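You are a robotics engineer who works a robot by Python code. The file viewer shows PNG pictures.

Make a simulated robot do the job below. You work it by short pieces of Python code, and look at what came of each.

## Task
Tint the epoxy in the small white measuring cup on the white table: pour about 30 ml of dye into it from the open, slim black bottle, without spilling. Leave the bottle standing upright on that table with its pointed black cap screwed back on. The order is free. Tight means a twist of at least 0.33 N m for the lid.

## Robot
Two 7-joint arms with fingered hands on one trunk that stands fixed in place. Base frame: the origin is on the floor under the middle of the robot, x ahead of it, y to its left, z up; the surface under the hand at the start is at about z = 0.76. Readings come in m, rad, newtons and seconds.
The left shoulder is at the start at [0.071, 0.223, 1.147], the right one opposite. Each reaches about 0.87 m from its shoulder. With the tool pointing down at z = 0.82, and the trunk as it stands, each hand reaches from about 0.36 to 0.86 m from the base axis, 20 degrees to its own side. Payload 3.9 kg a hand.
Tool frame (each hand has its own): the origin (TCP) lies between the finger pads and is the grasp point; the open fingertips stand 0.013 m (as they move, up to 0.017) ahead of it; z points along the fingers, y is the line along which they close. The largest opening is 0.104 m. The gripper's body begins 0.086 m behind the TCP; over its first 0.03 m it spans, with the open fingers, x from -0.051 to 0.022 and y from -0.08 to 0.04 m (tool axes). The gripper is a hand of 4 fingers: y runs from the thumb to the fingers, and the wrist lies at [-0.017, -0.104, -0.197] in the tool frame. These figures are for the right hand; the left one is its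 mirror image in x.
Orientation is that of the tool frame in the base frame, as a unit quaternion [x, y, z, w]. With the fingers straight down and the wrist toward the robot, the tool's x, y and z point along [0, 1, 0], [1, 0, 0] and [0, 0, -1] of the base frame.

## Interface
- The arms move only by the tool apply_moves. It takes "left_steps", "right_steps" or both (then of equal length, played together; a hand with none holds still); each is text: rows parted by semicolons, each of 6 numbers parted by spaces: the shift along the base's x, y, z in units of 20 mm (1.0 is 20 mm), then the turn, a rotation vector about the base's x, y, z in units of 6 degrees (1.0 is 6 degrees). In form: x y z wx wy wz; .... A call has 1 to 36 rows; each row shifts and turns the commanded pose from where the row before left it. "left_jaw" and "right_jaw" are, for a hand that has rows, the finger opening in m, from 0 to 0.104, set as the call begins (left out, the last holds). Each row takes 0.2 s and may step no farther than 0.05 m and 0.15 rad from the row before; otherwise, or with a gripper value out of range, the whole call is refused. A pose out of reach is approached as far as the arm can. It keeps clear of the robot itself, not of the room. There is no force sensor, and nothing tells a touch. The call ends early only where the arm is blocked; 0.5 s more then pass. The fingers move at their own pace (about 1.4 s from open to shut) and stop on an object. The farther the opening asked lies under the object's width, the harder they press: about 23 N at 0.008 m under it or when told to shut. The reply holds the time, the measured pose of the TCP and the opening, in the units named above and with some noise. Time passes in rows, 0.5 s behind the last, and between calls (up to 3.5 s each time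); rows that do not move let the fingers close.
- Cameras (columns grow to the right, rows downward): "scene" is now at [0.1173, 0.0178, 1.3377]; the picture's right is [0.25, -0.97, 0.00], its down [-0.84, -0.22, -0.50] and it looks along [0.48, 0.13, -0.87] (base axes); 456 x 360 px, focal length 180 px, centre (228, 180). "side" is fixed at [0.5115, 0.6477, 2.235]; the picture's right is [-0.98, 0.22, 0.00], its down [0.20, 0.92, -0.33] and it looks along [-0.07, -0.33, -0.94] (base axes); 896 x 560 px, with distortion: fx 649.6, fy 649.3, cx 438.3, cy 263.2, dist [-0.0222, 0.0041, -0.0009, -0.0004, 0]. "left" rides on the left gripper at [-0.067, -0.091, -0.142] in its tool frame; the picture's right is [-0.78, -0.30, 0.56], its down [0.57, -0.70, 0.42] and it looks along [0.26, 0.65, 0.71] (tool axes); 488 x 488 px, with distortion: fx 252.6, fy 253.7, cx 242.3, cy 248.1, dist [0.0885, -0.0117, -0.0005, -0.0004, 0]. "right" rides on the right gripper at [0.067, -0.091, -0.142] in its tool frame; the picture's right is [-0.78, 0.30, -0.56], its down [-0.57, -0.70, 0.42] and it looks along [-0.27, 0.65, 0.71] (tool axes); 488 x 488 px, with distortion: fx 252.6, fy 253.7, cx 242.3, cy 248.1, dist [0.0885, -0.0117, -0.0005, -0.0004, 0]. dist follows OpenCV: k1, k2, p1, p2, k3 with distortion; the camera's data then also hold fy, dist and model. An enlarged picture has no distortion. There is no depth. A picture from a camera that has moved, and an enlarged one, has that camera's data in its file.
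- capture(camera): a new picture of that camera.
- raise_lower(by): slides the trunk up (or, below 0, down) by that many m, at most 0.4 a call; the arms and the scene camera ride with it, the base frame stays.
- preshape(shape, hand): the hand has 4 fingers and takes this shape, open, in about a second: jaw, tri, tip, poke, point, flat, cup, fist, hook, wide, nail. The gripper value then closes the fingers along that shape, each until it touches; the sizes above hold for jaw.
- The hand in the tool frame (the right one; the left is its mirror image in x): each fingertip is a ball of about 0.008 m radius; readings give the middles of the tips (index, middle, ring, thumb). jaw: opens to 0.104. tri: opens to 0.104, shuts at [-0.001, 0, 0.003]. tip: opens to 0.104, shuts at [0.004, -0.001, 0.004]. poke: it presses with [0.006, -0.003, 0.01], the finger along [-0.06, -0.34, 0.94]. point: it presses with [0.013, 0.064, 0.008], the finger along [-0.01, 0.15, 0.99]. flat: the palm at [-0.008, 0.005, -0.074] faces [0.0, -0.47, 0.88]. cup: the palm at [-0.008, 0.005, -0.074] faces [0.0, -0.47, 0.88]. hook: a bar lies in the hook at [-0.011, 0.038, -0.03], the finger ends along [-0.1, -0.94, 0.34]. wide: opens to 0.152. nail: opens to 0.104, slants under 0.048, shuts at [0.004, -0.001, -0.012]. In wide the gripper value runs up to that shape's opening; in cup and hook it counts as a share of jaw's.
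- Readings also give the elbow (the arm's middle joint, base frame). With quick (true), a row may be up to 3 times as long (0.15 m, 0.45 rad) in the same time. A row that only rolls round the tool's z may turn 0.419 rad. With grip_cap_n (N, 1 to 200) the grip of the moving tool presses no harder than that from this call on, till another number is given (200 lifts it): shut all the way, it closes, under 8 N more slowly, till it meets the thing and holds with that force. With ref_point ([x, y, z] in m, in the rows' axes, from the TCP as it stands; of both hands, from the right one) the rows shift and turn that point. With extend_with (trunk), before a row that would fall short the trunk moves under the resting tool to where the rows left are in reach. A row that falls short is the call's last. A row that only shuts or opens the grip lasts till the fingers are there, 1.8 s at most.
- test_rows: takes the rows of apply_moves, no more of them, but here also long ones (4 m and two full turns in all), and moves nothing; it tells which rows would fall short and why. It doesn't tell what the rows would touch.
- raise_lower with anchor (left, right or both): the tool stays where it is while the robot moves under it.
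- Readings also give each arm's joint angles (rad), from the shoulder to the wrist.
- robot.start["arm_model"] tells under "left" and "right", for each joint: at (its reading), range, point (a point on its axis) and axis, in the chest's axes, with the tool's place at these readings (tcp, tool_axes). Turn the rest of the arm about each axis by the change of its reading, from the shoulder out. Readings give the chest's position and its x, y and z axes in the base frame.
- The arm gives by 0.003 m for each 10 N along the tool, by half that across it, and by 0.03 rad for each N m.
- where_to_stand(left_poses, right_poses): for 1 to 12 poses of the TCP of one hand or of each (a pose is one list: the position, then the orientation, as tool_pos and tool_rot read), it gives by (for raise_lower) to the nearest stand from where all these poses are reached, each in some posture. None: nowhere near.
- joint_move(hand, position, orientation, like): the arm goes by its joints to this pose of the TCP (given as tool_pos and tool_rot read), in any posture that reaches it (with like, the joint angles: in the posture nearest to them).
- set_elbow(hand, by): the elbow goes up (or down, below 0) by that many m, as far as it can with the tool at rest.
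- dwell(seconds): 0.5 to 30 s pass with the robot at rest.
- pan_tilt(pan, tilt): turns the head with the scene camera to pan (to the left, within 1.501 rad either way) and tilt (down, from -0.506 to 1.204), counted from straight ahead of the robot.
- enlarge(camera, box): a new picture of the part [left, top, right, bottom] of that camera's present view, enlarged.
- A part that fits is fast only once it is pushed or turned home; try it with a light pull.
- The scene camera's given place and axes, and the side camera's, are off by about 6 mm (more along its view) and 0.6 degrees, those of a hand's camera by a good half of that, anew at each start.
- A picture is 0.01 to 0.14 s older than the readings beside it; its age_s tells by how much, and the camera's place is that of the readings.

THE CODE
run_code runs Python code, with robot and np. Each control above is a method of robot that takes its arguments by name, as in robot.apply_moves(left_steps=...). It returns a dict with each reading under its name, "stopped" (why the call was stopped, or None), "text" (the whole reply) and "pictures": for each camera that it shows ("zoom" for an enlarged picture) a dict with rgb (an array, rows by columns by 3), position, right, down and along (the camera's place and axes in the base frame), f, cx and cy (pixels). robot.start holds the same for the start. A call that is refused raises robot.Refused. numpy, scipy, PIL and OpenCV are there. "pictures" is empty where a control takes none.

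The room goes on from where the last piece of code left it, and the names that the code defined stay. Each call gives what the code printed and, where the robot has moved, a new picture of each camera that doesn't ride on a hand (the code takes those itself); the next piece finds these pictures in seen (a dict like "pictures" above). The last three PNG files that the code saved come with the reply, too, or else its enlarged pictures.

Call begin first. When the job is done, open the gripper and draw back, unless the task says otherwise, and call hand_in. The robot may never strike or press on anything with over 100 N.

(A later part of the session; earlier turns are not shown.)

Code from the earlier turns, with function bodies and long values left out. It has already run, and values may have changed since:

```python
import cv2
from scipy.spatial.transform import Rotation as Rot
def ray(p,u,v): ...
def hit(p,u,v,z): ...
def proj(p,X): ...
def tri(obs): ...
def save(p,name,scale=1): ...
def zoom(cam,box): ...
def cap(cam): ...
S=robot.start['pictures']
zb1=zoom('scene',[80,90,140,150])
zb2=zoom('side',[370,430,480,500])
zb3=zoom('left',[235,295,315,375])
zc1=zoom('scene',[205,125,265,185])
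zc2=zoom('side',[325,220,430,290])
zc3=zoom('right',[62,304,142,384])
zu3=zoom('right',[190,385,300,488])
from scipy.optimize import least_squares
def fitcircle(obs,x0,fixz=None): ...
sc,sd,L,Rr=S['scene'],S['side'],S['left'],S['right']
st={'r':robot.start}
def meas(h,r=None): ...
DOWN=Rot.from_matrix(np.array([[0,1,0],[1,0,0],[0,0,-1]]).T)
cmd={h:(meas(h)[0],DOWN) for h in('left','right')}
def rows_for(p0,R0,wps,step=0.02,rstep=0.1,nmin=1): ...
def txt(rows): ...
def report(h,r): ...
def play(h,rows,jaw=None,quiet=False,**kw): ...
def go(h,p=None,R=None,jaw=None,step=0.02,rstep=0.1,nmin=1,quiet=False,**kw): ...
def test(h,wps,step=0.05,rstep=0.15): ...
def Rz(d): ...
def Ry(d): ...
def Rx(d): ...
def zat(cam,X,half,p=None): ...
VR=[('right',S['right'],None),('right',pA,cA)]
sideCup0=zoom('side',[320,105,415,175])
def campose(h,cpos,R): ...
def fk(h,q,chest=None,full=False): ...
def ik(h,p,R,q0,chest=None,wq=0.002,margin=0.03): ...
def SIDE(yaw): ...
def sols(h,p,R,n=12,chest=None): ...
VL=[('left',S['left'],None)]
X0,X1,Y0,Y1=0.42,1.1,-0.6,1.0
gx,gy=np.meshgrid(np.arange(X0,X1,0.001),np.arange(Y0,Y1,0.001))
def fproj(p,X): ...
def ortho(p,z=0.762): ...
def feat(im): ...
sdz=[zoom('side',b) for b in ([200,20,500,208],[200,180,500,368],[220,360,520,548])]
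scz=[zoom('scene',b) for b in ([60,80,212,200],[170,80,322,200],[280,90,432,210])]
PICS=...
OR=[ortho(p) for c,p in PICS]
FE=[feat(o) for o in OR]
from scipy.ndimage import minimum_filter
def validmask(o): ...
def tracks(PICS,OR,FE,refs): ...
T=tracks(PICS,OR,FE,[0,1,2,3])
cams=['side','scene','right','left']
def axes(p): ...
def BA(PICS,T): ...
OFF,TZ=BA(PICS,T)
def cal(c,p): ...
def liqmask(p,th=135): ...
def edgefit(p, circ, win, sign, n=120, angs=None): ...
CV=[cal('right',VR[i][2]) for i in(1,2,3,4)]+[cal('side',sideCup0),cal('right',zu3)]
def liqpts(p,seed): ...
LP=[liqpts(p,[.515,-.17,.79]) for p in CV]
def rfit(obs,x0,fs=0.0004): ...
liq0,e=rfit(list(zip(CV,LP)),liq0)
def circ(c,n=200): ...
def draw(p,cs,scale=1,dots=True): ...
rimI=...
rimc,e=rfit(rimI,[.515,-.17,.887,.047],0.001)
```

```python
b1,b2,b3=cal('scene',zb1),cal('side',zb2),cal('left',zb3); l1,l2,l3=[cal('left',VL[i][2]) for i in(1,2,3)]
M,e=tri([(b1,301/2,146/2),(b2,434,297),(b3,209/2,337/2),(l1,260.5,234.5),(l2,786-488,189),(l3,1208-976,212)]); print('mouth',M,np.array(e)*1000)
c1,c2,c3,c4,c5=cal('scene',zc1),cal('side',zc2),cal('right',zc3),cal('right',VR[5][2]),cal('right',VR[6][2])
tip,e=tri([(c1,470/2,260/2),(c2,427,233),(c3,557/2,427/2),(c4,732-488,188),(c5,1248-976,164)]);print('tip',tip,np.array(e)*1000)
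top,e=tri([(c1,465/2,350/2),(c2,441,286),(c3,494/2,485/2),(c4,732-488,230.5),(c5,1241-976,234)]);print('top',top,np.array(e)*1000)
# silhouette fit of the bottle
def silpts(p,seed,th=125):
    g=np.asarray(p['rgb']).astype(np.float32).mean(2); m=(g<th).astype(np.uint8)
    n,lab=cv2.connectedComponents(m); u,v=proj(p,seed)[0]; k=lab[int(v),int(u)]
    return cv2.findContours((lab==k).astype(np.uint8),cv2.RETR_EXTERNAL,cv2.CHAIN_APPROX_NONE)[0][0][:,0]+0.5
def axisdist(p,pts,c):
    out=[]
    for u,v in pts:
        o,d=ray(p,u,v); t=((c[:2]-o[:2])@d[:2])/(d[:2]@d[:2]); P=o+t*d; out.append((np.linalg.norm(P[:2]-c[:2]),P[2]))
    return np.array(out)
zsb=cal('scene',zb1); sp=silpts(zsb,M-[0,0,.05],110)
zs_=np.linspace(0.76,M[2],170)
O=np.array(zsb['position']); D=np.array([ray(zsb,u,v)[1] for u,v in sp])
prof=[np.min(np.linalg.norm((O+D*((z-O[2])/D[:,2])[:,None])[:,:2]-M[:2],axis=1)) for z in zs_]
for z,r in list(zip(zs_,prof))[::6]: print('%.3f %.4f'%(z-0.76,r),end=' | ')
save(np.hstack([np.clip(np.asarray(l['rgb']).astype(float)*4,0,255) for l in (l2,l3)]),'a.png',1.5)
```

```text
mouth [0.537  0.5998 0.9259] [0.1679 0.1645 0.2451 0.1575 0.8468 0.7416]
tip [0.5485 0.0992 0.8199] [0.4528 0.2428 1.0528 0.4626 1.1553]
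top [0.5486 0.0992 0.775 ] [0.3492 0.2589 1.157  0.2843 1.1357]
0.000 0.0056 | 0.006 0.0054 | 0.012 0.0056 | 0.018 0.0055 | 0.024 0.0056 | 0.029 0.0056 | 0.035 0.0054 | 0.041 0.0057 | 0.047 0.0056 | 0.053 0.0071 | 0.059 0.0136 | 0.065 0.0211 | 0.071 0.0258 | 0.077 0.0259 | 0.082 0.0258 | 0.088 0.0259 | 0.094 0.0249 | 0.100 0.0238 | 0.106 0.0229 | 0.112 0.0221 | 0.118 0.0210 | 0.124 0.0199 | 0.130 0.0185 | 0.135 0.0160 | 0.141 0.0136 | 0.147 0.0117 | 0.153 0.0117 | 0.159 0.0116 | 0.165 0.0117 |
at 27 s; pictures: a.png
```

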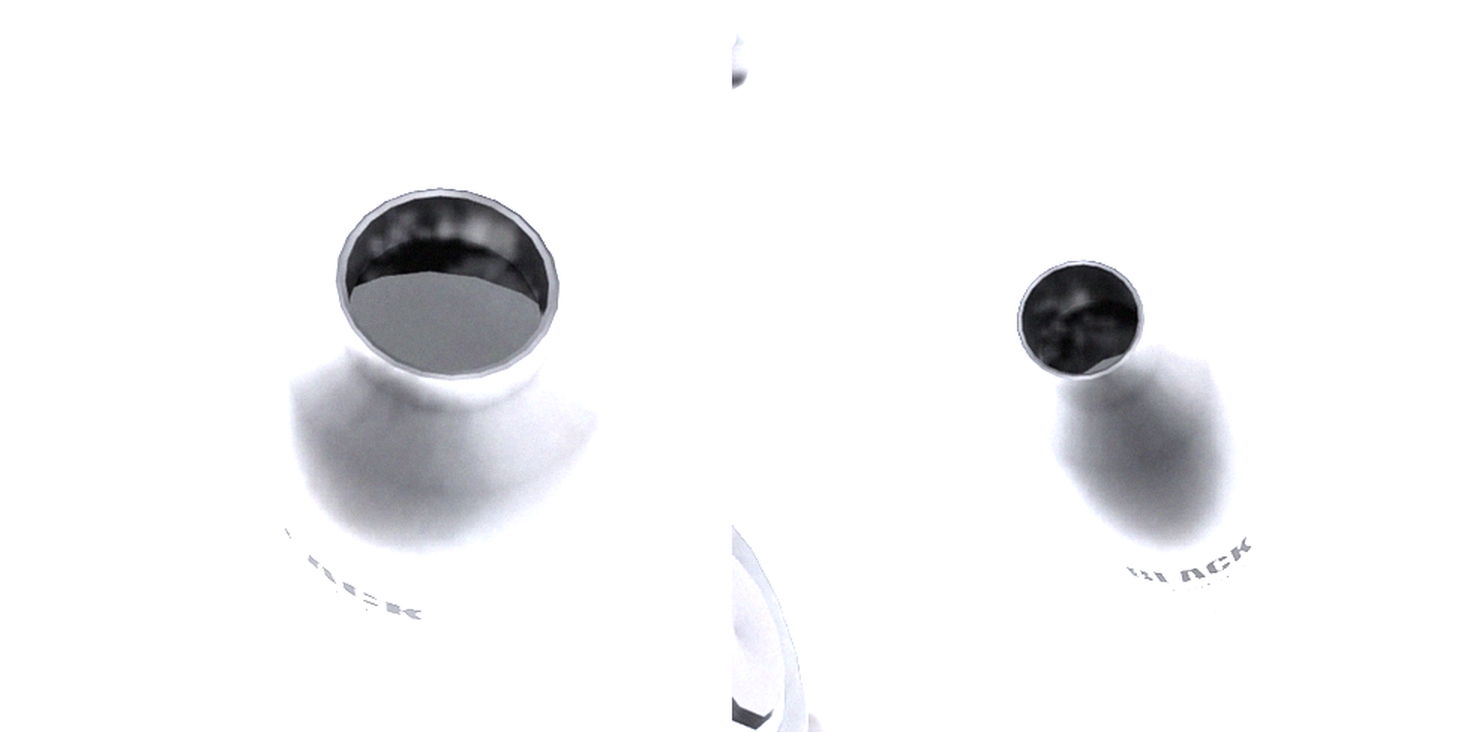

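```python
dirb=(M[:2]-O[:2])/np.linalg.norm(M[:2]-O[:2]); nb=np.array([-dirb[1],dirb[0]])
hull=cv2.convexHull((sp-0.5).astype(np.int32))[:,0]
for z in np.arange(0.83,0.927,0.006):
    P=(O+D*((z-O[2])/D[:,2])[:,None])[:,:2]-M[:2]; s=P@nb; d=np.linalg.norm(P,axis=1)
    print('%.3f L%.4f R%.4f'%(z-.76,d[s>0.009].min(),d[s<-0.009].min()))
ph=np.array([0,0.088,0.128,0.146,0.166]); pr_=np.array([0.0275,0.0275,0.0205,0.013,0.013])
for wall in (0.0012,):
  for p,pts in ((l2,[(430/1.5,271/1.5),(380/1.5,277/1.5),(500/1.5,285/1.5)]),(l3,[((1105-732)/1.5,361/1.5)])):
    for u,v in pts:
        zz=np.arange(0.92,0.8,-0.0002); P=np.array([hit(p,u,v,z) for z in zz]); r=np.linalg.norm(P[:,:2]-M[:2],axis=1)
        k=np.argmax((r>np.interp(zz-.76,ph,pr_)-wall)&(zz<0.912)); print('level',zz[k]-.76,r[k])
hh=np.arange(0.002,0.166,0.0005); ri=np.interp(hh,ph,pr_)-0.0012
def vcap(th,head=0):
    t=np.radians(th); s=((0.166-hh)*np.cos(t)-ri[-1]*np.sin(t)+head)/np.sin(t)
    c=np.clip(s/ri,-1,1); A=ri**2*(np.pi/2+np.arcsin(c)+c*np.sqrt(1-c*c)); return A.sum()*0.0005*1e6
for lv in (0.10,0.105,0.11,0.115,0.12): print(lv,(np.pi*ri[hh<lv]**2).sum()*500)
for th in range(55,95,2): print(th,round(vcap(th),1),end=' | ')
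```

```text
0.070 L0.0266 R0.0258
0.076 L0.0264 R0.0258
0.082 L0.0264 R0.0259
0.088 L0.0263 R0.0259
0.094 L0.0255 R0.0249
0.100 L0.0245 R0.0238
0.106 L0.0234 R0.0229
0.112 L0.0226 R0.0221
0.118 L0.0215 R0.0209
0.124 L0.0205 R0.0198
0.130 L0.0190 R0.0184
0.136 L0.0164 R0.0157
0.142 L0.0139 R0.0133
0.148 L0.0120 R0.0115
0.154 L0.0122 R0.0117
0.160 L0.0121 R0.0117
0.166 L0.0116 R0.0111
level 0.07440000000000946 0.02632592590206564
level 0.07420000000000948 0.026332568913891876
level 0.07320000000000959 0.026346977376678002
level 0.06920000000001003 0.0263630365735123
0.1 211.01144113921134
0.105 219.91472576414648
0.11 228.17562832250033
0.115 235.81820163302692
0.12 242.86649851448033
55 267.0 | 57 265.6 | 59 263.9 | 61 261.8 | 63 259.0 | 65 255.4 | 67 250.8 | 69 245.1 | 71 237.8 | 73 228.6 | 75 216.6 | 77 200.7 | 79 180.6 | 81 158.3 | 83 135.1 | 85 111.6 | 87 88.4 | 89 66.1 | 91 45.4 | 93 27.0 |
at 27 s; pictures: none, as the robot has not moved
```

```python
B=np.array([M[0],M[1]]); GH=0.066
gy_=0
wp=[(np.array([0.43,0.62,1.06]),cmd['left'][1]),(np.array([0.42,0.60,1.0]),SIDE(gy_)),(np.array([0.42,0.60,0.76+GH]),SIDE(gy_)),(np.r_[B,0.76+GH],SIDE(gy_))]
t=test('left',wp); print(t.keys())
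```

```text
left hand would fall short: row 2, 3, 4 (row 2: joint 2, 5 at its end (1 is at the shoulder); short by 0.026 m and 0.803 rad; another posture of the arm reaches the last pose; with extend_with the robot looks for a place from which the rows are in reach)
left fingertips at the last pose, as now bent (base frame): [[0.539, 0.658, 0.837], [0.54, 0.659, 0.814], [0.536, 0.659, 0.79], [0.537, 0.539, 0.825]]
dict_keys(['stopped', 'text', 'left hand would fall short', 'left fingertips at the last pose, as now bent (base frame)', 'pictures'])
at 27 s; pictures: scene, side
```

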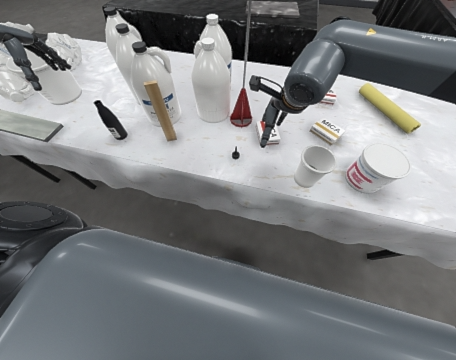

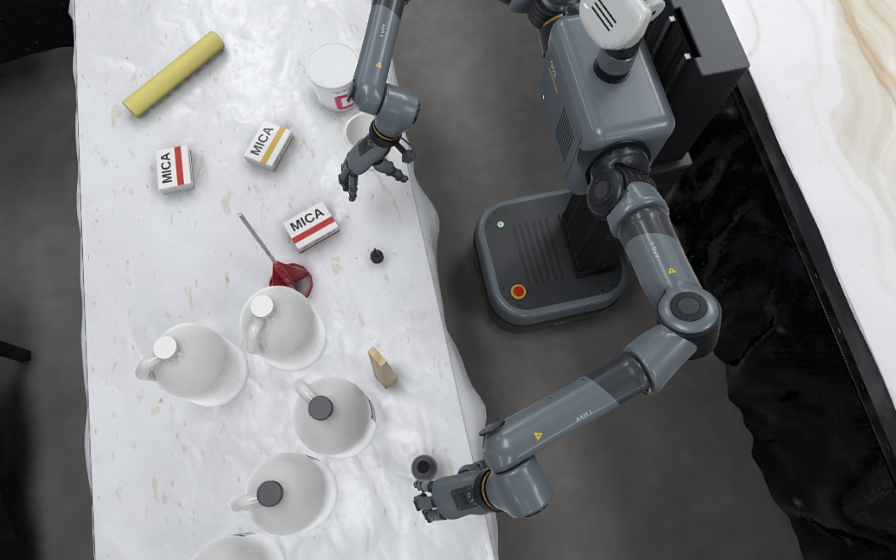

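```python
go('left',[0.42,0.62,1.18])
def swivel_sols(h,p,R,n=25):
    out=sols(h,p,R,n)
    for q in sorted(out,key=lambda q:(q[5]>0,fk(h,q,full=True)[2][3][1])):
        print(np.round(q,2),'elbow',np.round(fk(h,q,full=True)[2][3],2))
for yaw in (-15,10):
    print('yaw',yaw); swivel_sols('left',np.r_[B,0.826],SIDE(yaw),14)
```

```text
left t 29.5 pos [0.4199 0.6165 1.1819] err mm [-0.1 -3.5  1.9] rot err deg [-0.16 -0.04  0.09] w 0.1037 q [0.705, 2.265, -0.702, 1.426, 2.389, -1.236, -0.129] stop None
yaw -15
[ 0.24 -0.01  1.13  1.56  1.26 -0.69  0.14] elbow [0.15 0.24 0.87]
[-0.17  1.18 -0.42  1.15 -1.7  -0.68 -1.6 ] elbow [0.06 0.49 1.02]
[ 0.36  1.44 -1.42  1.19 -1.17 -1.01 -1.54] elbow [0.13 0.5  1.09]
[ 0.29  1.43 -1.3   1.18 -1.21 -0.98 -1.56] elbow [0.13 0.5  1.09]
[ 0.06  0.14  0.8   1.19 -1.02  0.48  2.6 ] elbow [0.11 0.29 0.87]
[-0.09  0.3   0.47  1.28 -0.38  0.29  2.25] elbow [0.07 0.32 0.87]
[-0.11  0.32  0.44  1.3  -0.28  0.27  2.17] elbow [0.06 0.33 0.88]
[-0.18  0.43  0.31  1.42  0.39  0.17  1.65] elbow [0.04 0.35 0.89]
[-0.22  0.49  0.28  1.49  0.81  0.14  1.3 ] elbow [0.03 0.37 0.9 ]
[ 0.68  1.48 -1.69  1.53  2.25  1.14  1.26] elbow [0.17 0.5  1.12]
yaw 10
[ 0.89 -0.25  1.87  1.69  1.05 -0.65 -0.33] elbow [0.28 0.15 0.95]
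[ 0.38 -0.26  1.16  1.68  0.97 -0.22  0.18] elbow [0.18 0.17 0.88]
[ 0.33 -0.24  1.09  1.67  0.9  -0.17  0.29] elbow [0.17 0.17 0.88]
[-0.15  0.36  0.34  1.3  -1.8  -0.44 -2.46] elbow [0.05 0.33 0.88]
[-0.06  1.12 -0.63  1.34 -0.92 -1.06 -2.28] elbow [0.08 0.48 1.  ]
[ 0.34 -0.22  1.06  1.4  -0.59  0.17  1.77] elbow [0.18 0.18 0.88]
[ 0.3  -0.21  0.98  1.45 -0.32  0.11  1.55] elbow [0.17 0.18 0.88]
[ 0.27 -0.2   0.93  1.5  -0.08  0.07  1.33] elbow [0.16 0.18 0.87]
[-0.21  0.47  0.27  1.66  2.09  0.56 -0.02] elbow [0.04 0.36 0.89]
[-0.22  0.55  0.21  1.66  2.11  0.62  0.04] elbow [0.03 0.38 0.9 ]
[ 0.73  1.4  -1.58  1.59  2.76  1.36  0.91] elbow [0.19 0.49 1.11]
at 29 s; pictures: scene, side
```

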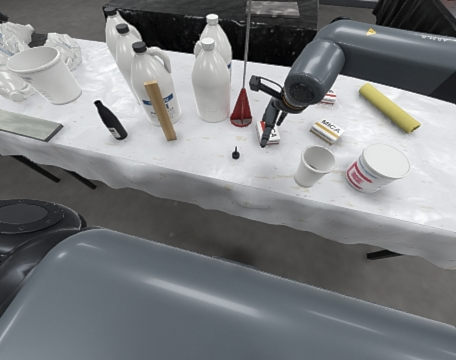

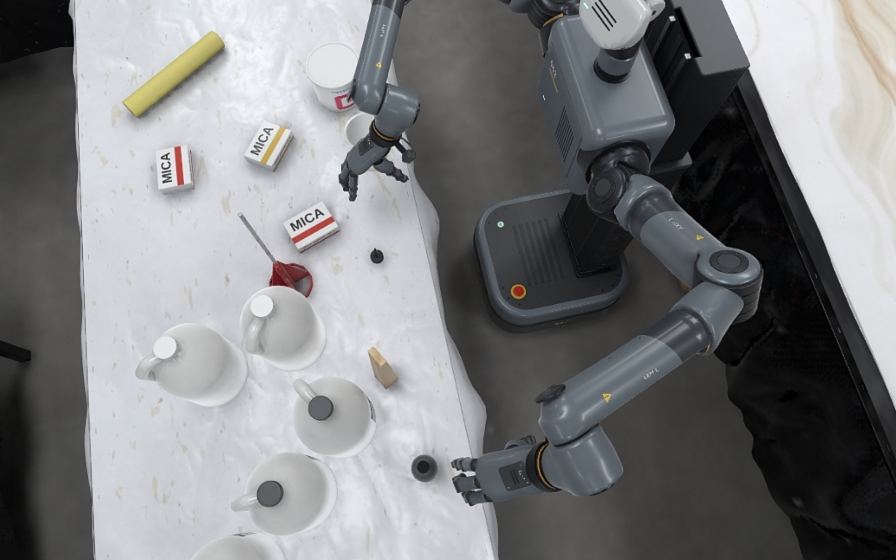

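```python
for z in (0.76,0.9): print('rear table',hit(sd,735,95,z),hit(sd,880,440,z),hit(sd,690,300,z))
qg=np.array([-0.22,0.65,0.1,1.66,2.11,0.62,0.04])
for p in ([0.44,0.58,0.826],[0.44,0.58,1.0],[0.46,0.60,1.13]):
    qg,e=ik('left',np.array(p),SIDE(5),qg); print(p,np.round(qg,2),round(e,4),fk('left',qg,full=True)[2][3])
q0=np.array(st['r']['left_joint angles'])
for s in np.linspace(0,1,7):
    P,T,pts,_=fk('left',q0+(qg-q0)*s,full=True); print(round(s,2),P,'elbow',pts[3],'wrist',pts[5])
```

```text
rear table [-0.4767 -0.1552  0.76  ] [-0.469   0.7578  0.76  ] [-0.1634  0.3578  0.76  ]
rear table [-0.3829 -0.079   0.9   ] [-0.376   0.7474  0.9   ] [-0.0994  0.3853  0.9   ]
[0.44, 0.58, 0.826] [-0.57  0.58  0.22  1.91  2.03  0.59  0.25] 0.0 [-0.0644  0.3788  0.9388]
[0.44, 0.58, 1.0] [-0.82  0.93  0.58  2.25  2.74  0.78 -0.05] 0.0 [-0.0907  0.4483  1.0451]
[0.46, 0.6, 1.13] [-1.12  1.29  0.92  2.21  2.83  0.86  0.25] 0.0439 [-0.0649  0.4862  1.1612]
0.0 [0.4201 0.6179 1.1822] elbow [0.0403 0.4586 1.3151] wrist [0.3253 0.6532 1.3811]
0.17 [0.5342 0.5247 1.1161] elbow [0.0819 0.4764 1.2909] wrist [0.4116 0.5967 1.2881]
0.33 [0.5933 0.4384 1.0681] elbow [0.0999 0.4937 1.2503] wrist [0.4419 0.5455 1.1922]
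0.5 [0.6138 0.3995 1.0543] elbow [0.0901 0.5071 1.2054] wrist [0.4292 0.5078 1.1173]
0.67 [0.6038 0.4271 1.0638] elbow [0.0538 0.5125 1.169 ] wrist [0.3894 0.4885 1.0723]
0.83 [0.5545 0.5081 1.0818] elbow [-0.0017  0.5065  1.1519] wrist [0.3339 0.4855 1.0561]
1.0 [0.4579 0.6033 1.1095] elbow [-0.0649  0.4862  1.1612] wrist [0.2709 0.4898 1.0651]
at 29 s; pictures: none, as the robot has not moved
```

```python
def trunk(by,**kw):
    z0=st['r']['chest position'][2]
    r=robot.raise_lower(by=by,**kw); st['r']=r
    for h in cmd:
        if kw.get('anchor') not in (h,'both'): cmd[h]=(cmd[h][0]+[0,0,by],cmd[h][1])
        report(h,r)
    print(r['chest position']); return r
trunk(0.3)
pt=np.array([0.44,0.59,1.22])
qg,e=ik('left',pt,SIDE(5),[-0.6,0.7,0.2,2.0,2.2,0.62,0.1]); print(np.round(qg,2),e)
q0=np.array(st['r']['left_joint angles'])
for s in np.linspace(0,1,7):
    P,T,pts,_=fk('left',q0+(qg-q0)*s,full=True); print(round(s,2),P,'elbow',pts[3],'wrist',pts[5])
def jmove(h,p,R,like=None):
    kw={} if like is None else {'like':[float(x) for x in like]}
    r=robot.joint_move(hand=h,position=[float(x) for x in p],orientation=[float(x) for x in R.as_quat()],**kw); st['r']=r; cmd[h]=(np.array(p,float),R); report(h,r); return r
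try: jmove('left',pt,SIDE(5),qg)
except robot.Refused as ex: print('refused',ex)
```

```text
left t 33.5 pos [0.4194 0.6198 1.48  ] err mm [-0.6 -0.2  0. ] rot err deg [-0.08  0.04  0.08] w 0.1037 q [0.688, 2.269, -0.695, 1.421, 2.402, -1.232, -0.136] stop None
right t 33.5 pos [0.5151 0.0085 1.2542] err mm [ 1.8 -0.2 -0.8] rot err deg [ 0.   -0.12 -0.2 ] w 0.1038 q [1.534, 0.953, -1.354, 1.819, -1.843, 1.187, -1.801] stop None
[0.0001, -0.0015, 1.4471]
[-0.7   0.79  0.39  2.1   2.44  0.67  0.06] 1.435939850434576e-05
0.0 [0.4198 0.6165 1.4818] elbow [0.0406 0.4558 1.6163] wrist [0.3246 0.6521 1.6806]
0.17 [0.5305 0.533  1.3778] elbow [0.0892 0.4848 1.5705] wrist [0.4175 0.6087 1.5548]
0.33 [0.5872 0.4441 1.2969] elbow [0.1102 0.5041 1.5044] wrist [0.4493 0.5579 1.4304]
0.5 [0.6076 0.3907 1.256 ] elbow [0.0988 0.5102 1.4311] wrist [0.4351 0.5115 1.3302]
0.67 [0.6005 0.4022 1.2423] elbow [0.057  0.4997 1.3646] wrist [0.3919 0.4793 1.2612]
0.83 [0.5527 0.4794 1.2327] elbow [-0.0074  0.4704  1.3168] wrist [0.3302 0.4661 1.2205]
1.0 [0.44 0.59 1.22] elbow [-0.0821  0.422   1.2955] wrist [0.2534 0.4688 1.2031]
left t 37.0 pos [0.4404 0.5896 1.22  ] err mm [ 0.4 -0.4  0. ] rot err deg [ 0.17 -0.07  0.19] w 0.1038 q [-0.695, 0.789, 0.377, 2.103, 2.428, 0.682, 0.065] stop None
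at 37 s; pictures: scene, side
```

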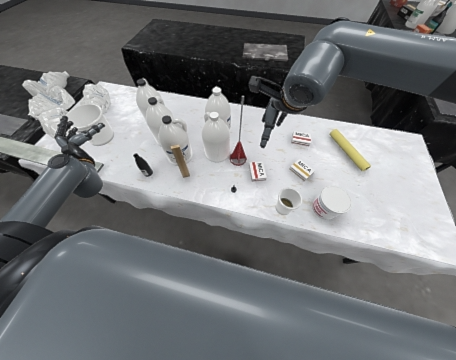

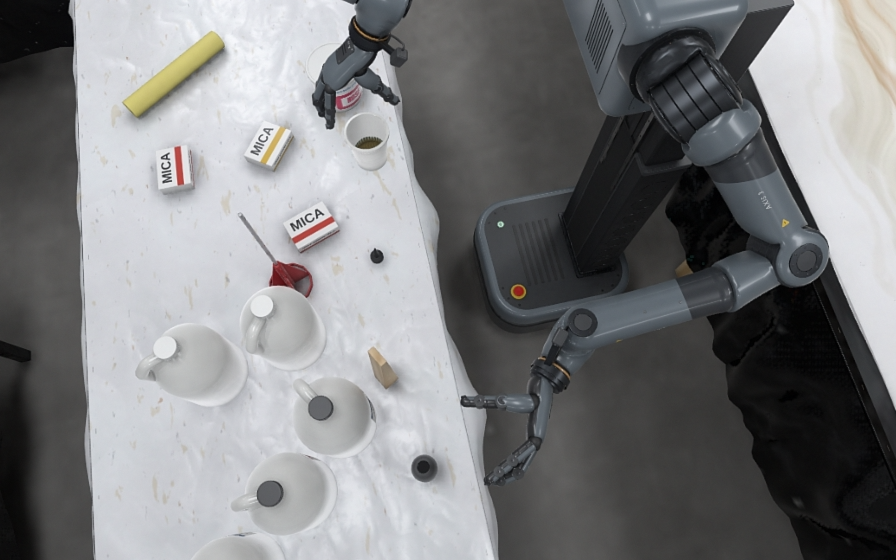

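```python
Rv=Rx(28)*Rz(-15)*Ry(22)*DOWN; pv=campose('right',(0.50,-0.345,1.18),Rv); print(pv)
print(ik('right',pv+[0,0,.3],Rv,st['r']['right_joint angles']))
t=test('right',[(pv+[0,0,0.3],Rv)])
if 'every row' in t['text']:
    go('right',pv+[0,0,.3],Rv)
    trunk(-0.3)
    pp=cap('right'); save(pp,'a.png'); save(cap('left'),'b.png')
```

```text
[ 0.5128 -0.3315  0.9995]
(array([ 1.2006,  1.7617, -1.3878,  1.5943, -0.8747,  1.0927, -2.896 ]), np.float64(4.834825969253499e-05))
every row is in reach
right fingertips at the last pose, as now bent (base frame): [[0.569, -0.322, 1.277], [0.564, -0.341, 1.265], [0.559, -0.364, 1.257], [0.46, -0.329, 1.325]]
right t 41.1 pos [ 0.5159 -0.3345  1.2983] err mm [ 3.1 -3.  -1.2] rot err deg [ 0.47 -0.23 -0.08] w 0.1038 q [1.045, 1.74, -1.206, 1.567, -0.895, 1.117, -2.89] stop None
left t 45.3 pos [0.4398 0.5899 0.9207] err mm [-0.2 -0.1  0.7] rot err deg [ 0.08 -0.08  0.11] w 0.1038 q [-0.693, 0.784, 0.38, 2.103, 2.429, 0.675, 0.058] stop None
right t 45.3 pos [ 0.5156 -0.3321  0.9999] err mm [ 2.8 -0.6  0.4] rot err deg [ 0.28 -0.18  0.15] w 0.1038 q [1.091, 1.742, -1.257, 1.569, -0.888, 1.114, -2.894] stop None
[-0.0, -0.0004, 1.1497]
at 45 s; pictures: scene, side, a.png, b.png
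```

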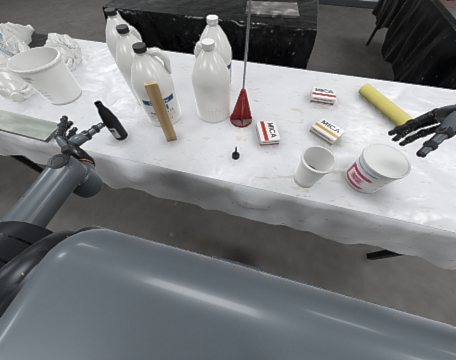

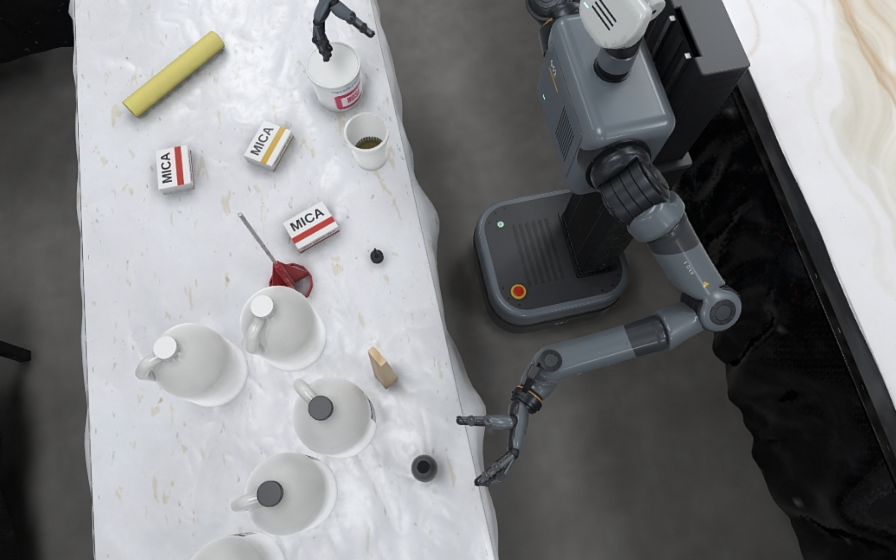

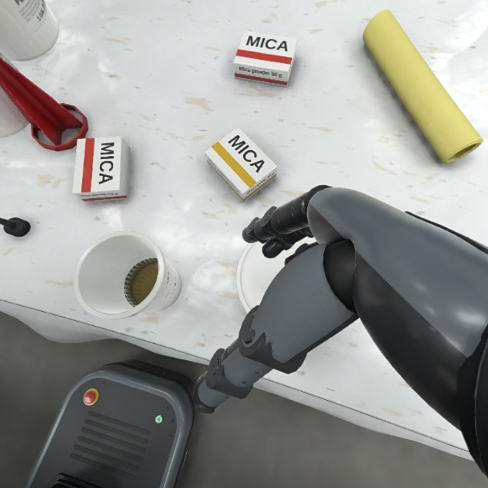

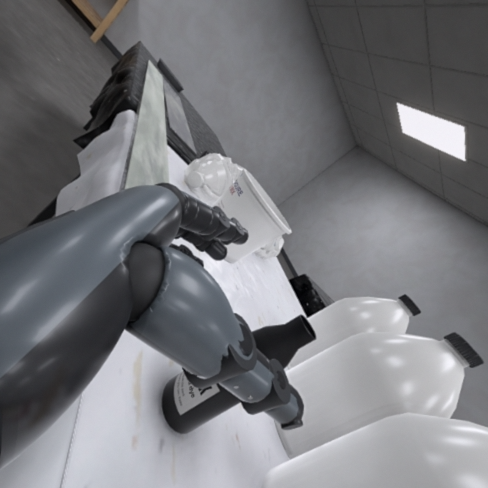

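```python
CUP=np.array([0.5129,-0.1711]); RIMZ=0.8842
pr_=np.array([0.027,0.027,0.0200,0.0124,0.0124])
GY=5; Rg=SIDE(GY); pg=np.r_[B,0.76+GH]+Rg.apply([0,0,0.004])
# bottle base & axis in tool frame (nominal)
bb_t=Rg.inv().apply(np.r_[B,0.76]-pg); ax_t=np.array([-1.,0,0])
PY=-40; R0p=SIDE(PY); AXP=R0p.apply([0,0.6,0.8]); DP=np.cross(AXP,[0,0,1.]) ; print('pour dir',DP)
def pourpose(t,lip):
    R=Rot.from_rotvec(AXP*np.radians(t))*R0p; a=R.apply(ax_t)
    dn=np.cos(np.radians(t))*DP-np.sin(np.radians(t))*np.array([0,0,1.])
    mouthc=np.array(lip)-0.0124*dn
    return mouthc-a*0.166-R.apply(bb_t),R
def clear(p,R):
    a=R.apply(ax_t); b=p+R.apply(bb_t); rim=np.vstack([circ([*CUP,RIMZ,r],90) for r in(0.048,0.054)])
    h=(rim-b)@a; r=np.linalg.norm(rim-b-h[:,None]*a,axis=1)
    hs=np.linspace(0,0.166,84); rs=np.interp(hs,ph,pr_)
    d=np.min(np.hypot(h[:,None]-hs,np.maximum(r[:,None]-rs,0)))
    # hand box
    q=R.inv().apply(rim-p); lo=np.array([-0.025,-0.069,-0.129]); hi=np.array([0.051,0.06,0.015])
    dh=np.min(np.linalg.norm(np.maximum(0,np.maximum(lo-q,q-hi)),axis=1))
    return round(d,4),round(dh,4)
def lipat(t):
    off=np.interp(t,[0,30,50,65,80],[0.12,0.06,0.018,0.008,0.006]); z=np.interp(t,[0,30,50,65,80,90],[1.0,0.985,0.965,0.94,0.916,0.91])
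    return np.r_[CUP-DP[:2]*off,z]
for t in (0,15,30,40,50,60,65,70,75,80,85,90):
    p,R=pourpose(t,lipat(t)); print(t,p,clear(p,R))
wp=[(pg-Rg.apply([0,0,0.1]),Rg),(pg,Rg),(pg+[0,0,0.05],Rg),(np.array([0.46,0.56,0.89]),SIDE(0)),(np.array([0.46,0.35,0.90]),SIDE(-20)),(np.array([0.48,0.15,0.90]),SIDE(-35))]+[pourpose(t,lipat(t)) for t in (0,30,50,65,80,90)]
t=test('left',wp)
```

```text
pour dir [-0.0546 -0.9985  0.    ]
0 [ 0.5232 -0.0415  0.9   ] (np.float64(0.0515), np.float64(0.0168))
15 [ 0.523  -0.0459  0.8985] (np.float64(0.0483), np.float64(0.0137))
30 [ 0.5226 -0.0528  0.9034] (np.float64(0.041), np.float64(0.0066))
40 [ 0.5222 -0.0605  0.9048] (np.float64(0.0323), np.float64(0.0))
50 [ 0.5216 -0.0704  0.9084] (np.float64(0.0242), np.float64(0.0))
60 [ 0.5217 -0.0685  0.907 ] (np.float64(0.0209), np.float64(0.0069))
65 [ 0.5217 -0.0686  0.9068] (np.float64(0.0185), np.float64(0.0103))
70 [ 0.5218 -0.0667  0.9072] (np.float64(0.0173), np.float64(0.0151))
75 [ 0.5219 -0.0656  0.9078] (np.float64(0.0153), np.float64(0.0192))
80 [ 0.5219 -0.0652  0.9085] (np.float64(0.0127), np.float64(0.0223))
85 [ 0.5219 -0.0649  0.9142] (np.float64(0.0146), np.float64(0.0248))
90 [ 0.5219 -0.0654  0.92  ] (np.float64(0.0163), np.float64(0.0271))
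every row is in reach
left fingertips at the last pose, as now bent (base frame): [[0.559, -0.079, 0.965], [0.562, -0.057, 0.966], [0.56, -0.032, 0.968], [0.487, -0.063, 0.871]]
at 45 s; pictures: scene, side
```

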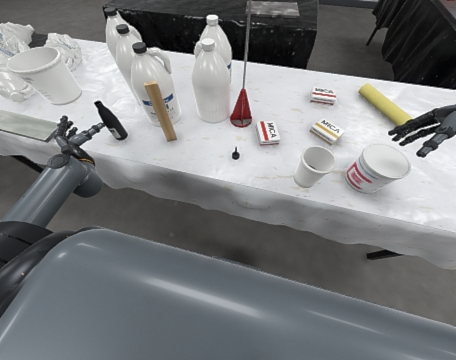

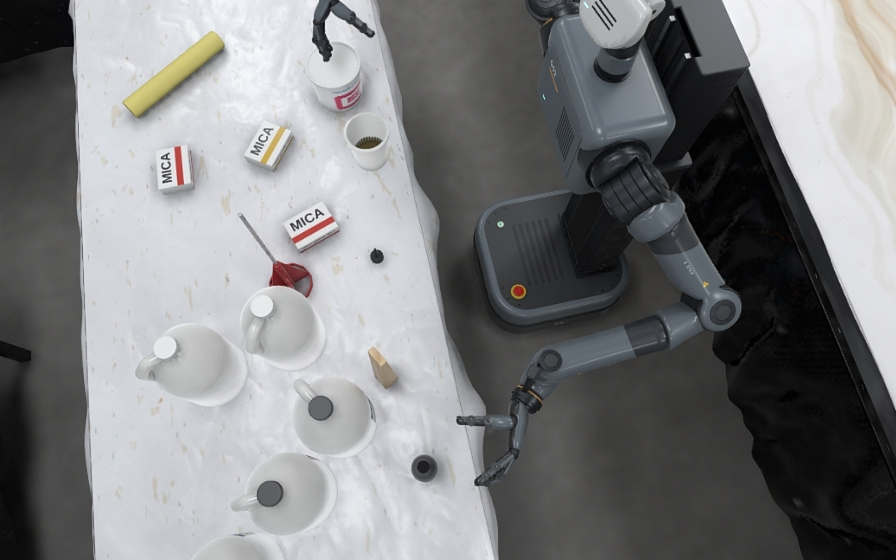

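```python
go('left',pg-Rg.apply([0,0,0.1]),Rg,step=0.012)
go('left',pg-Rg.apply([0,0,0.05]),Rg,step=0.008)
robot.dwell(seconds=0.5)
pl=cal('left',cap('left'))
def botcircs(b,hs=(0,0.088,0.166)): return [[b[0],b[1],0.76+h,np.interp(h,ph,pr_)] for h in hs]
save(draw(pl,botcircs(B),2),'a.png')
zs=cal('side',zoom('side',[380,410,540,510])); save(draw(zs,botcircs(B)),'b.png')
```

```text
left t 47.2 pos [0.4418 0.591  0.8258] err mm [ 0.4 -0.4 -0.2] rot err deg [ 0.17 -0.15  0.03] w 0.1038 q [-0.552, 0.593, 0.227, 1.874, 2.009, 0.579, 0.279] stop None
left t 49.0 pos [0.4911 0.5967 0.8268] err mm [-0.1  1.   0.8] rot err deg [ 0.08 -0.08  0.11] w 0.1038 q [-0.394, 0.621, 0.199, 1.759, 2.075, 0.579, 0.201] stop None
at 49 s; pictures: scene, side, a.png, b.png
```

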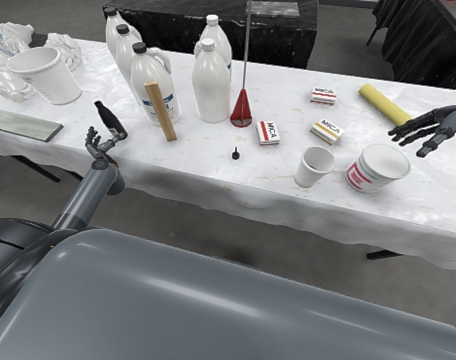

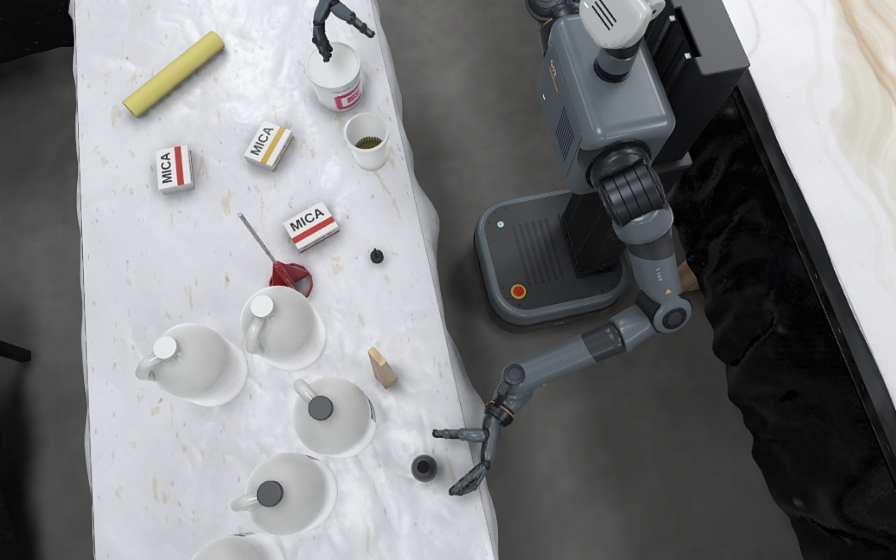

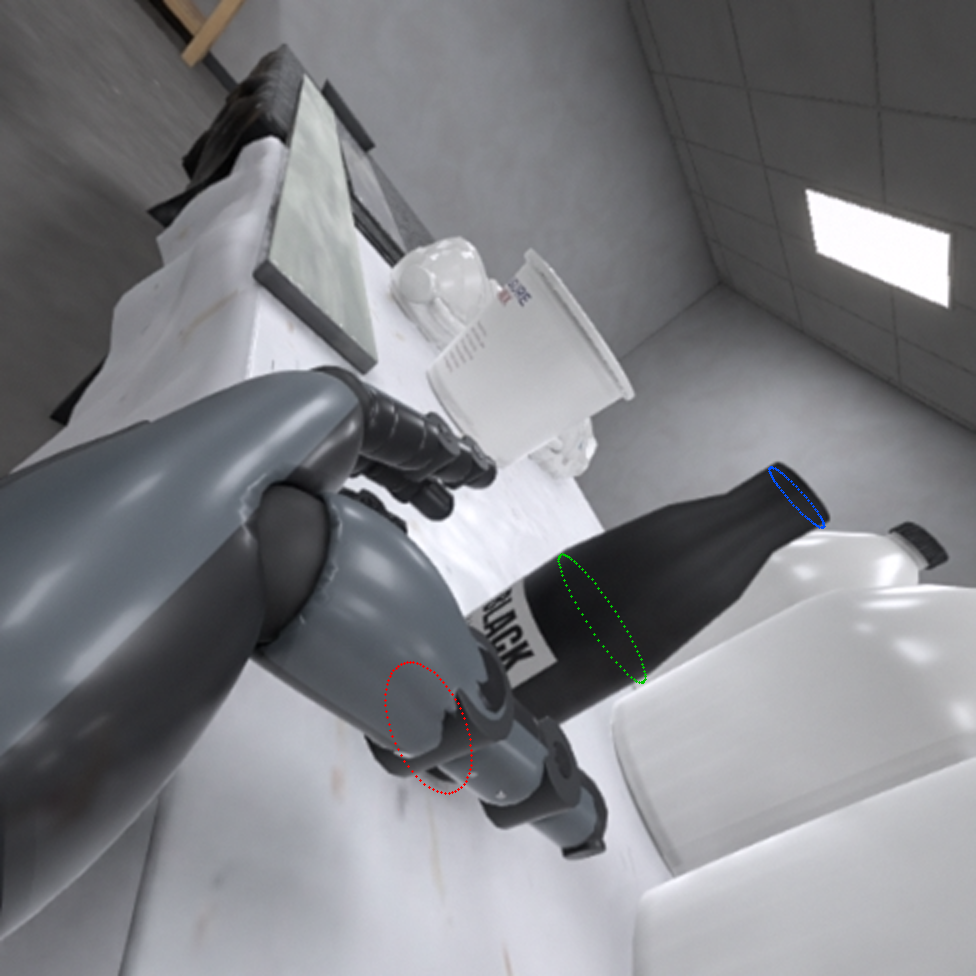

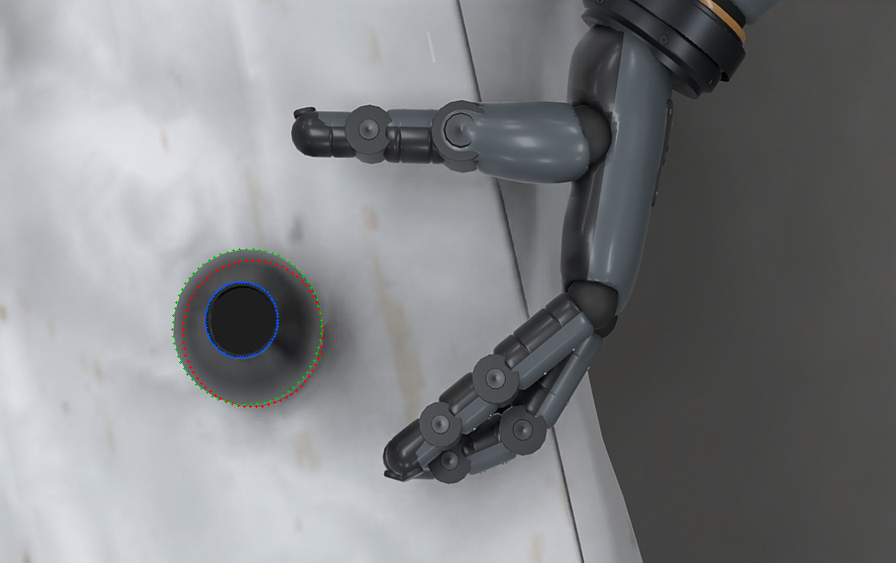

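```python
go('left',pg,Rg,step=0.006)
def hold(h,n=1,jaw=None,**kw): return play(h,[np.zeros(6)]*n,jaw,**kw)
r=hold('left',2,jaw=0.066); print(r['left_fingertips'])
zs=cal('side',zoom('side',[380,420,500,495])); save(draw(zs,botcircs(B)),'b.png')
pl=cal('left',cap('left'));save(draw(pl,botcircs(B),2),'a.png')
```

```text
left t 51.6 pos [0.5433 0.6006 0.8258] err mm [ 2.3  0.5 -0.2] rot err deg [ 0.08 -0.08  0.11] w 0.1038 q [-0.23, 0.63, 0.162, 1.625, 2.1, 0.572, 0.15] stop None
left t 53.0 pos [0.5431 0.6006 0.8258] err mm [ 2.1  0.5 -0.2] rot err deg [ 0.08 -0.08  0.11] w 0.0657 q [-0.23, 0.63, 0.162, 1.625, 2.101, 0.572, 0.148] stop None
[[-0.0109, 0.0415, 0.004], [0.0109, 0.0409, 0.004], [0.0334, 0.0409, 0.0004], [-0.0001, -0.0419, 0.0028]]
at 53 s; pictures: scene, side, b.png, a.png
```

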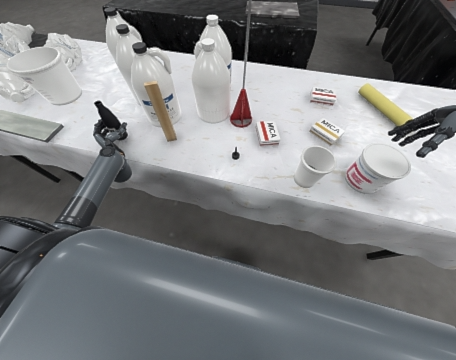

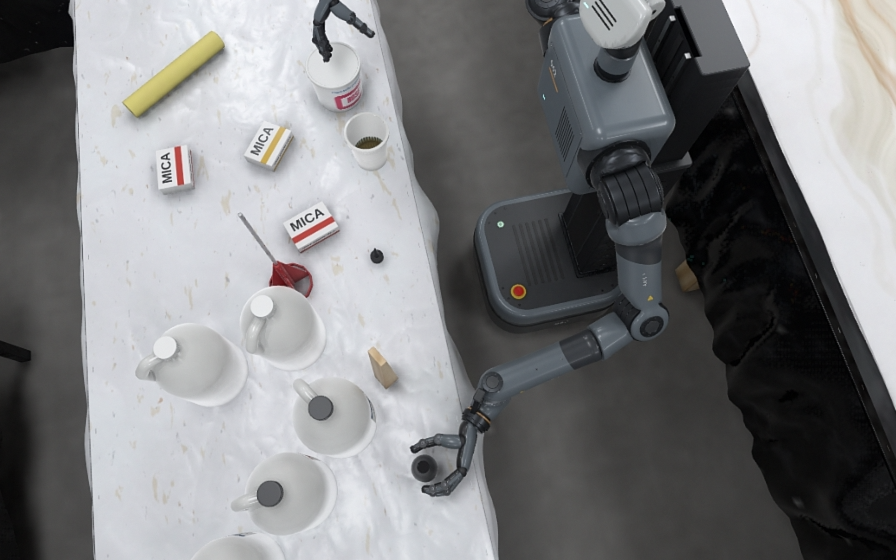

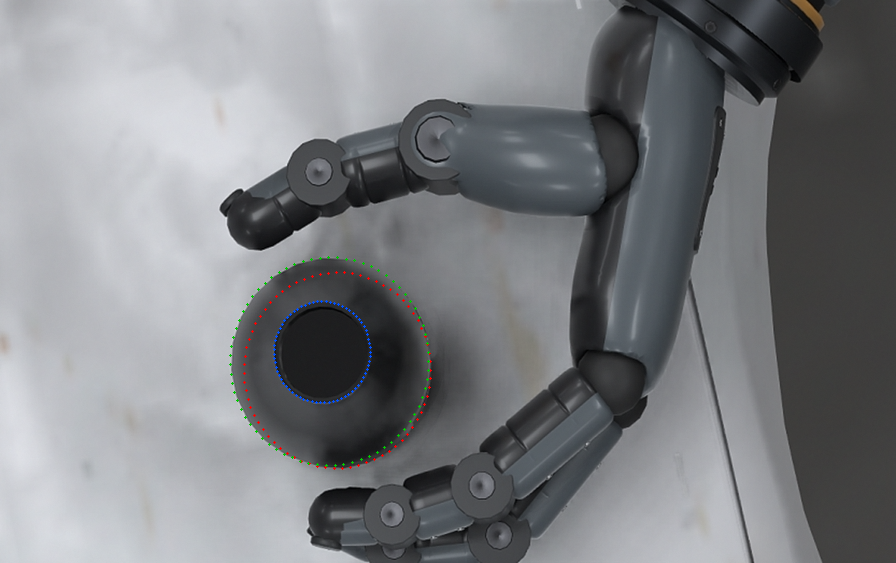

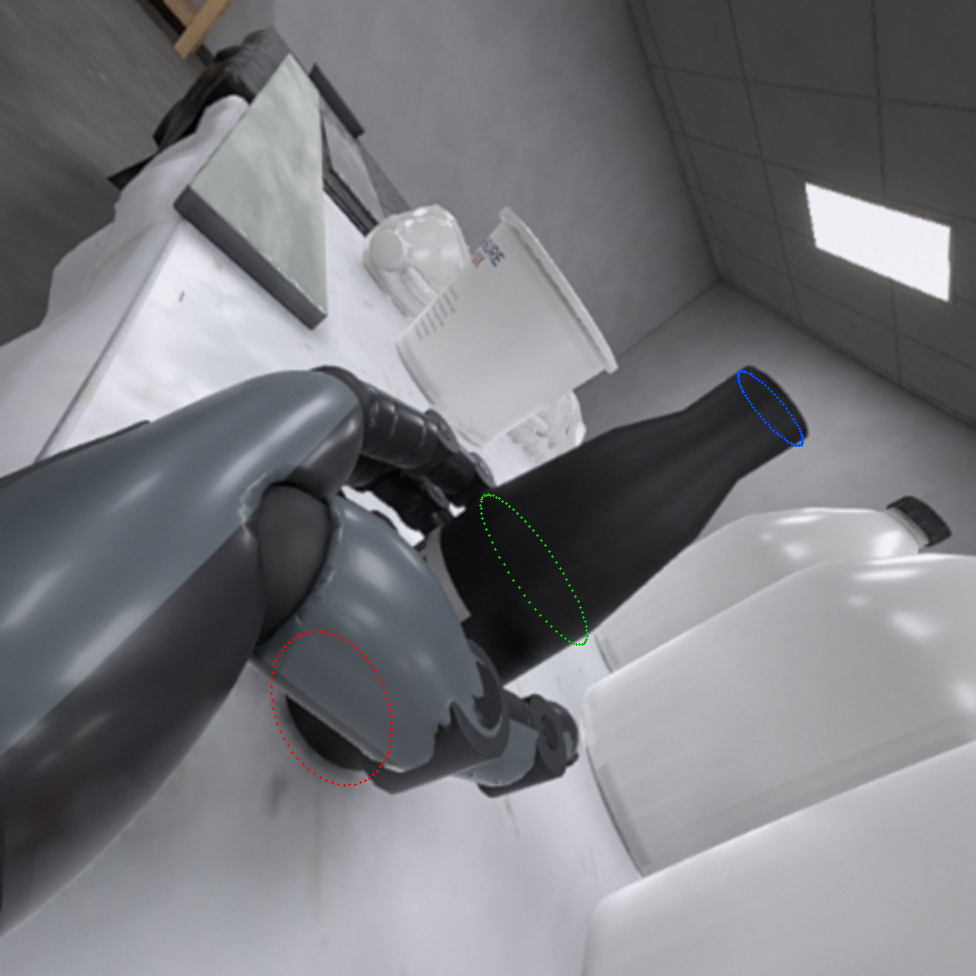

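```python
go('left',pg-Rg.apply([0,0,0.004]),Rg,nmin=2)
r=hold('left',3,jaw=0.05); print(r['left_fingertips'])
r=hold('left',4,jaw=0.03); print(r['left_fingertips'])
zs=cal('side',zoom('side',[380,420,500,495])); save(draw(zs,botcircs(B)),'b.png')
pl=cal('left',cap('left'));save(draw(pl,botcircs(B),2),'a.png')
```

```text
left t 53.7 pos [0.538  0.5996 0.8251] err mm [ 1.  -0.2 -0.9] rot err deg [ 0.   -0.08  0.02] w 0.0657 q [-0.244, 0.628, 0.166, 1.637, 2.1, 0.572, 0.152] stop None
left t 55.4 pos [0.5382 0.5998 0.8251] err mm [ 1.2  0.  -0.9] rot err deg [ 0.08 -0.08  0.11] w 0.0495 q [-0.244, 0.63, 0.166, 1.637, 2.098, 0.572, 0.154] stop None
[[-0.0102, 0.0331, 0.0041], [0.0105, 0.0329, 0.0046], [0.032, 0.0343, 0.0008], [0.0002, -0.0327, 0.002]]
left t 56.6 pos [0.5384 0.5994 0.8253] err mm [ 1.4 -0.4 -0.7] rot err deg [ 0.08 -0.08  0.11] w 0.0436 q [-0.244, 0.628, 0.166, 1.637, 2.098, 0.572, 0.154] stop None
[[-0.0101, 0.0309, 0.0038], [0.0112, 0.0322, 0.0045], [0.0328, 0.0328, 0.0008], [-0.0004, -0.0301, 0.003]]
at 57 s; pictures: scene, side, b.png, a.png
```

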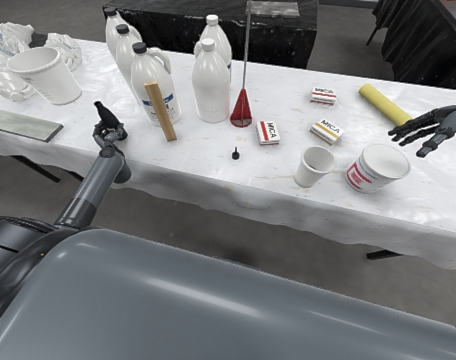

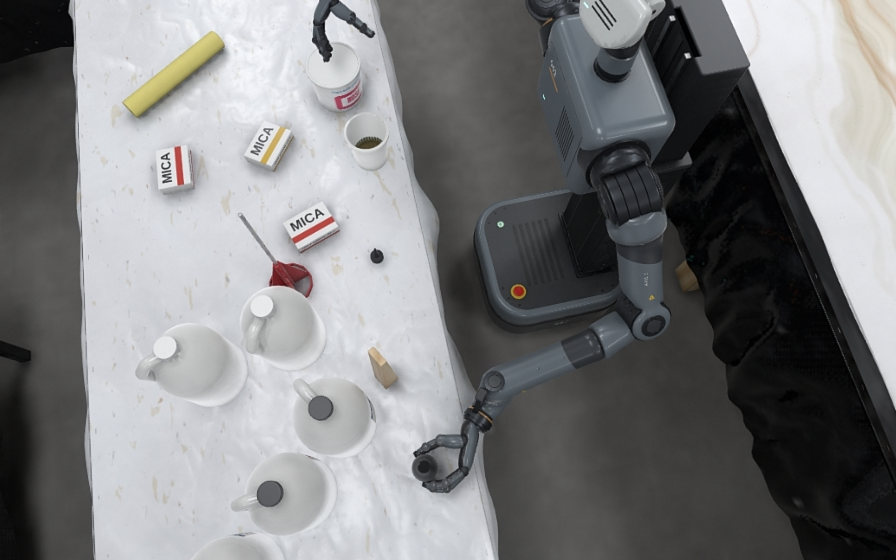

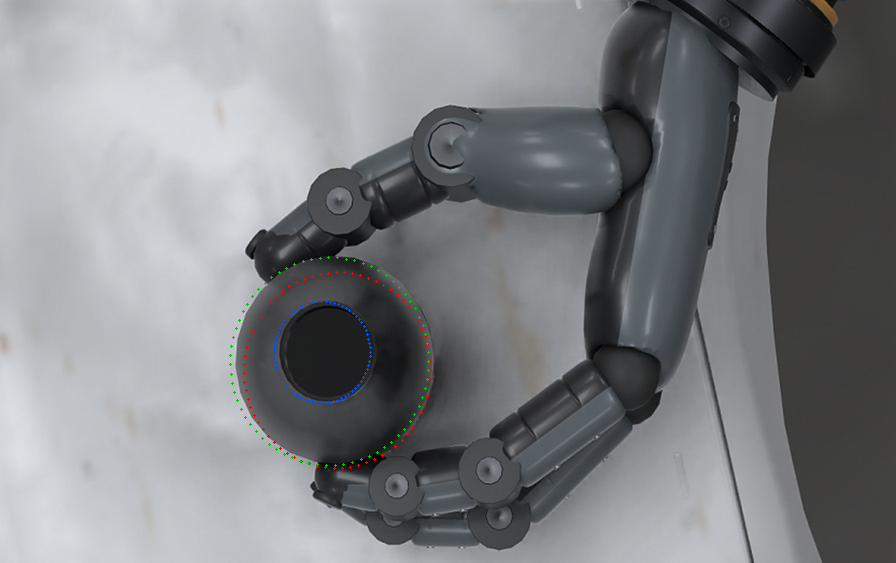

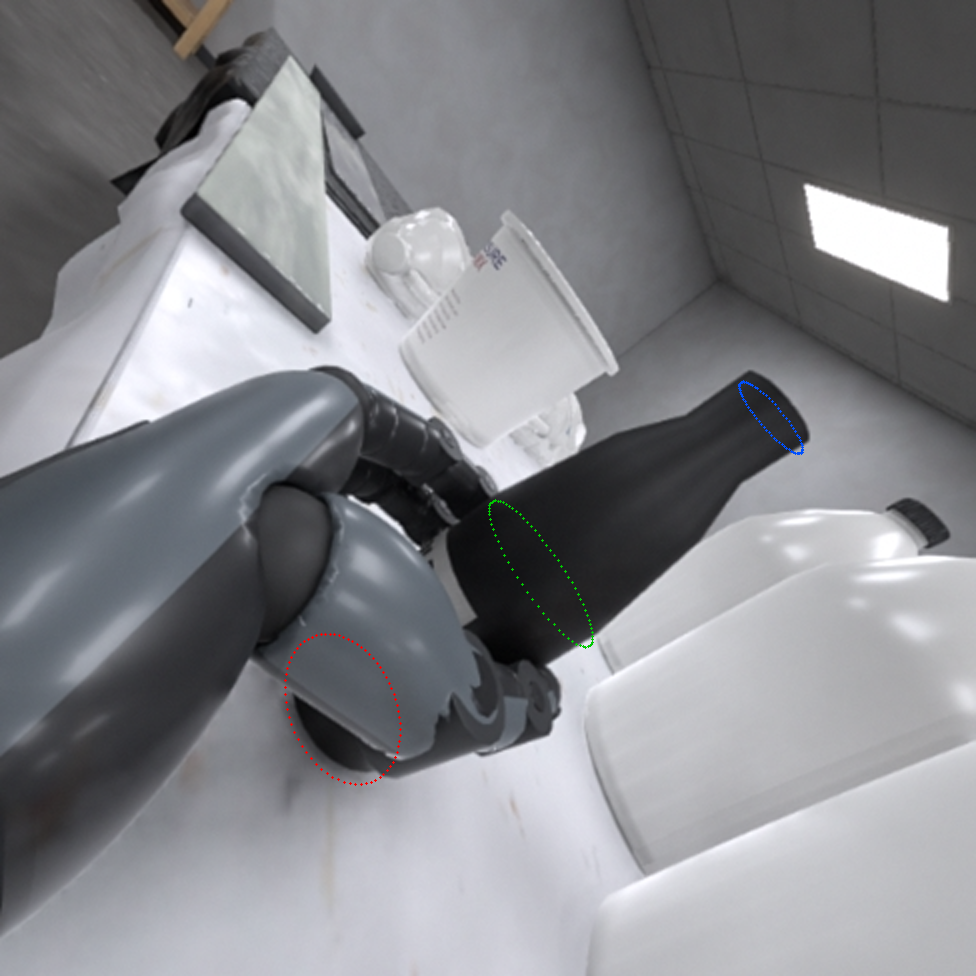

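```python
ref_hand=cap('left'); zh0=zoom('left',[330,165,430,265])
pgrip,Rgrip=meas('left'); cgrip=cmd['left']
go('left',cmd['left'][0]+[0,0,0.05],step=0.006)
robot.dwell(seconds=1)
zh1=zoom('left',[330,165,430,265]); save(np.hstack([zh0['rgb'],zh1['rgb']]),'a.png')
print(st['r']['left_fingertips'])
```

```text
left t 58.9 pos [0.5384 0.5985 0.8758] err mm [ 1.4 -1.3 -0.2] rot err deg [ 0.08 -0.08  0.11] w 0.0342 q [-0.3, 0.724, 0.215, 1.768, 2.332, 0.621, 0.0] stop None
[[-0.0096, 0.0253, 0.0031], [0.0113, 0.0239, 0.0036], [0.0321, 0.0303, -0.0006], [0.0015, -0.0199, 0.0013]]
at 60 s; pictures: scene, side, a.png
```

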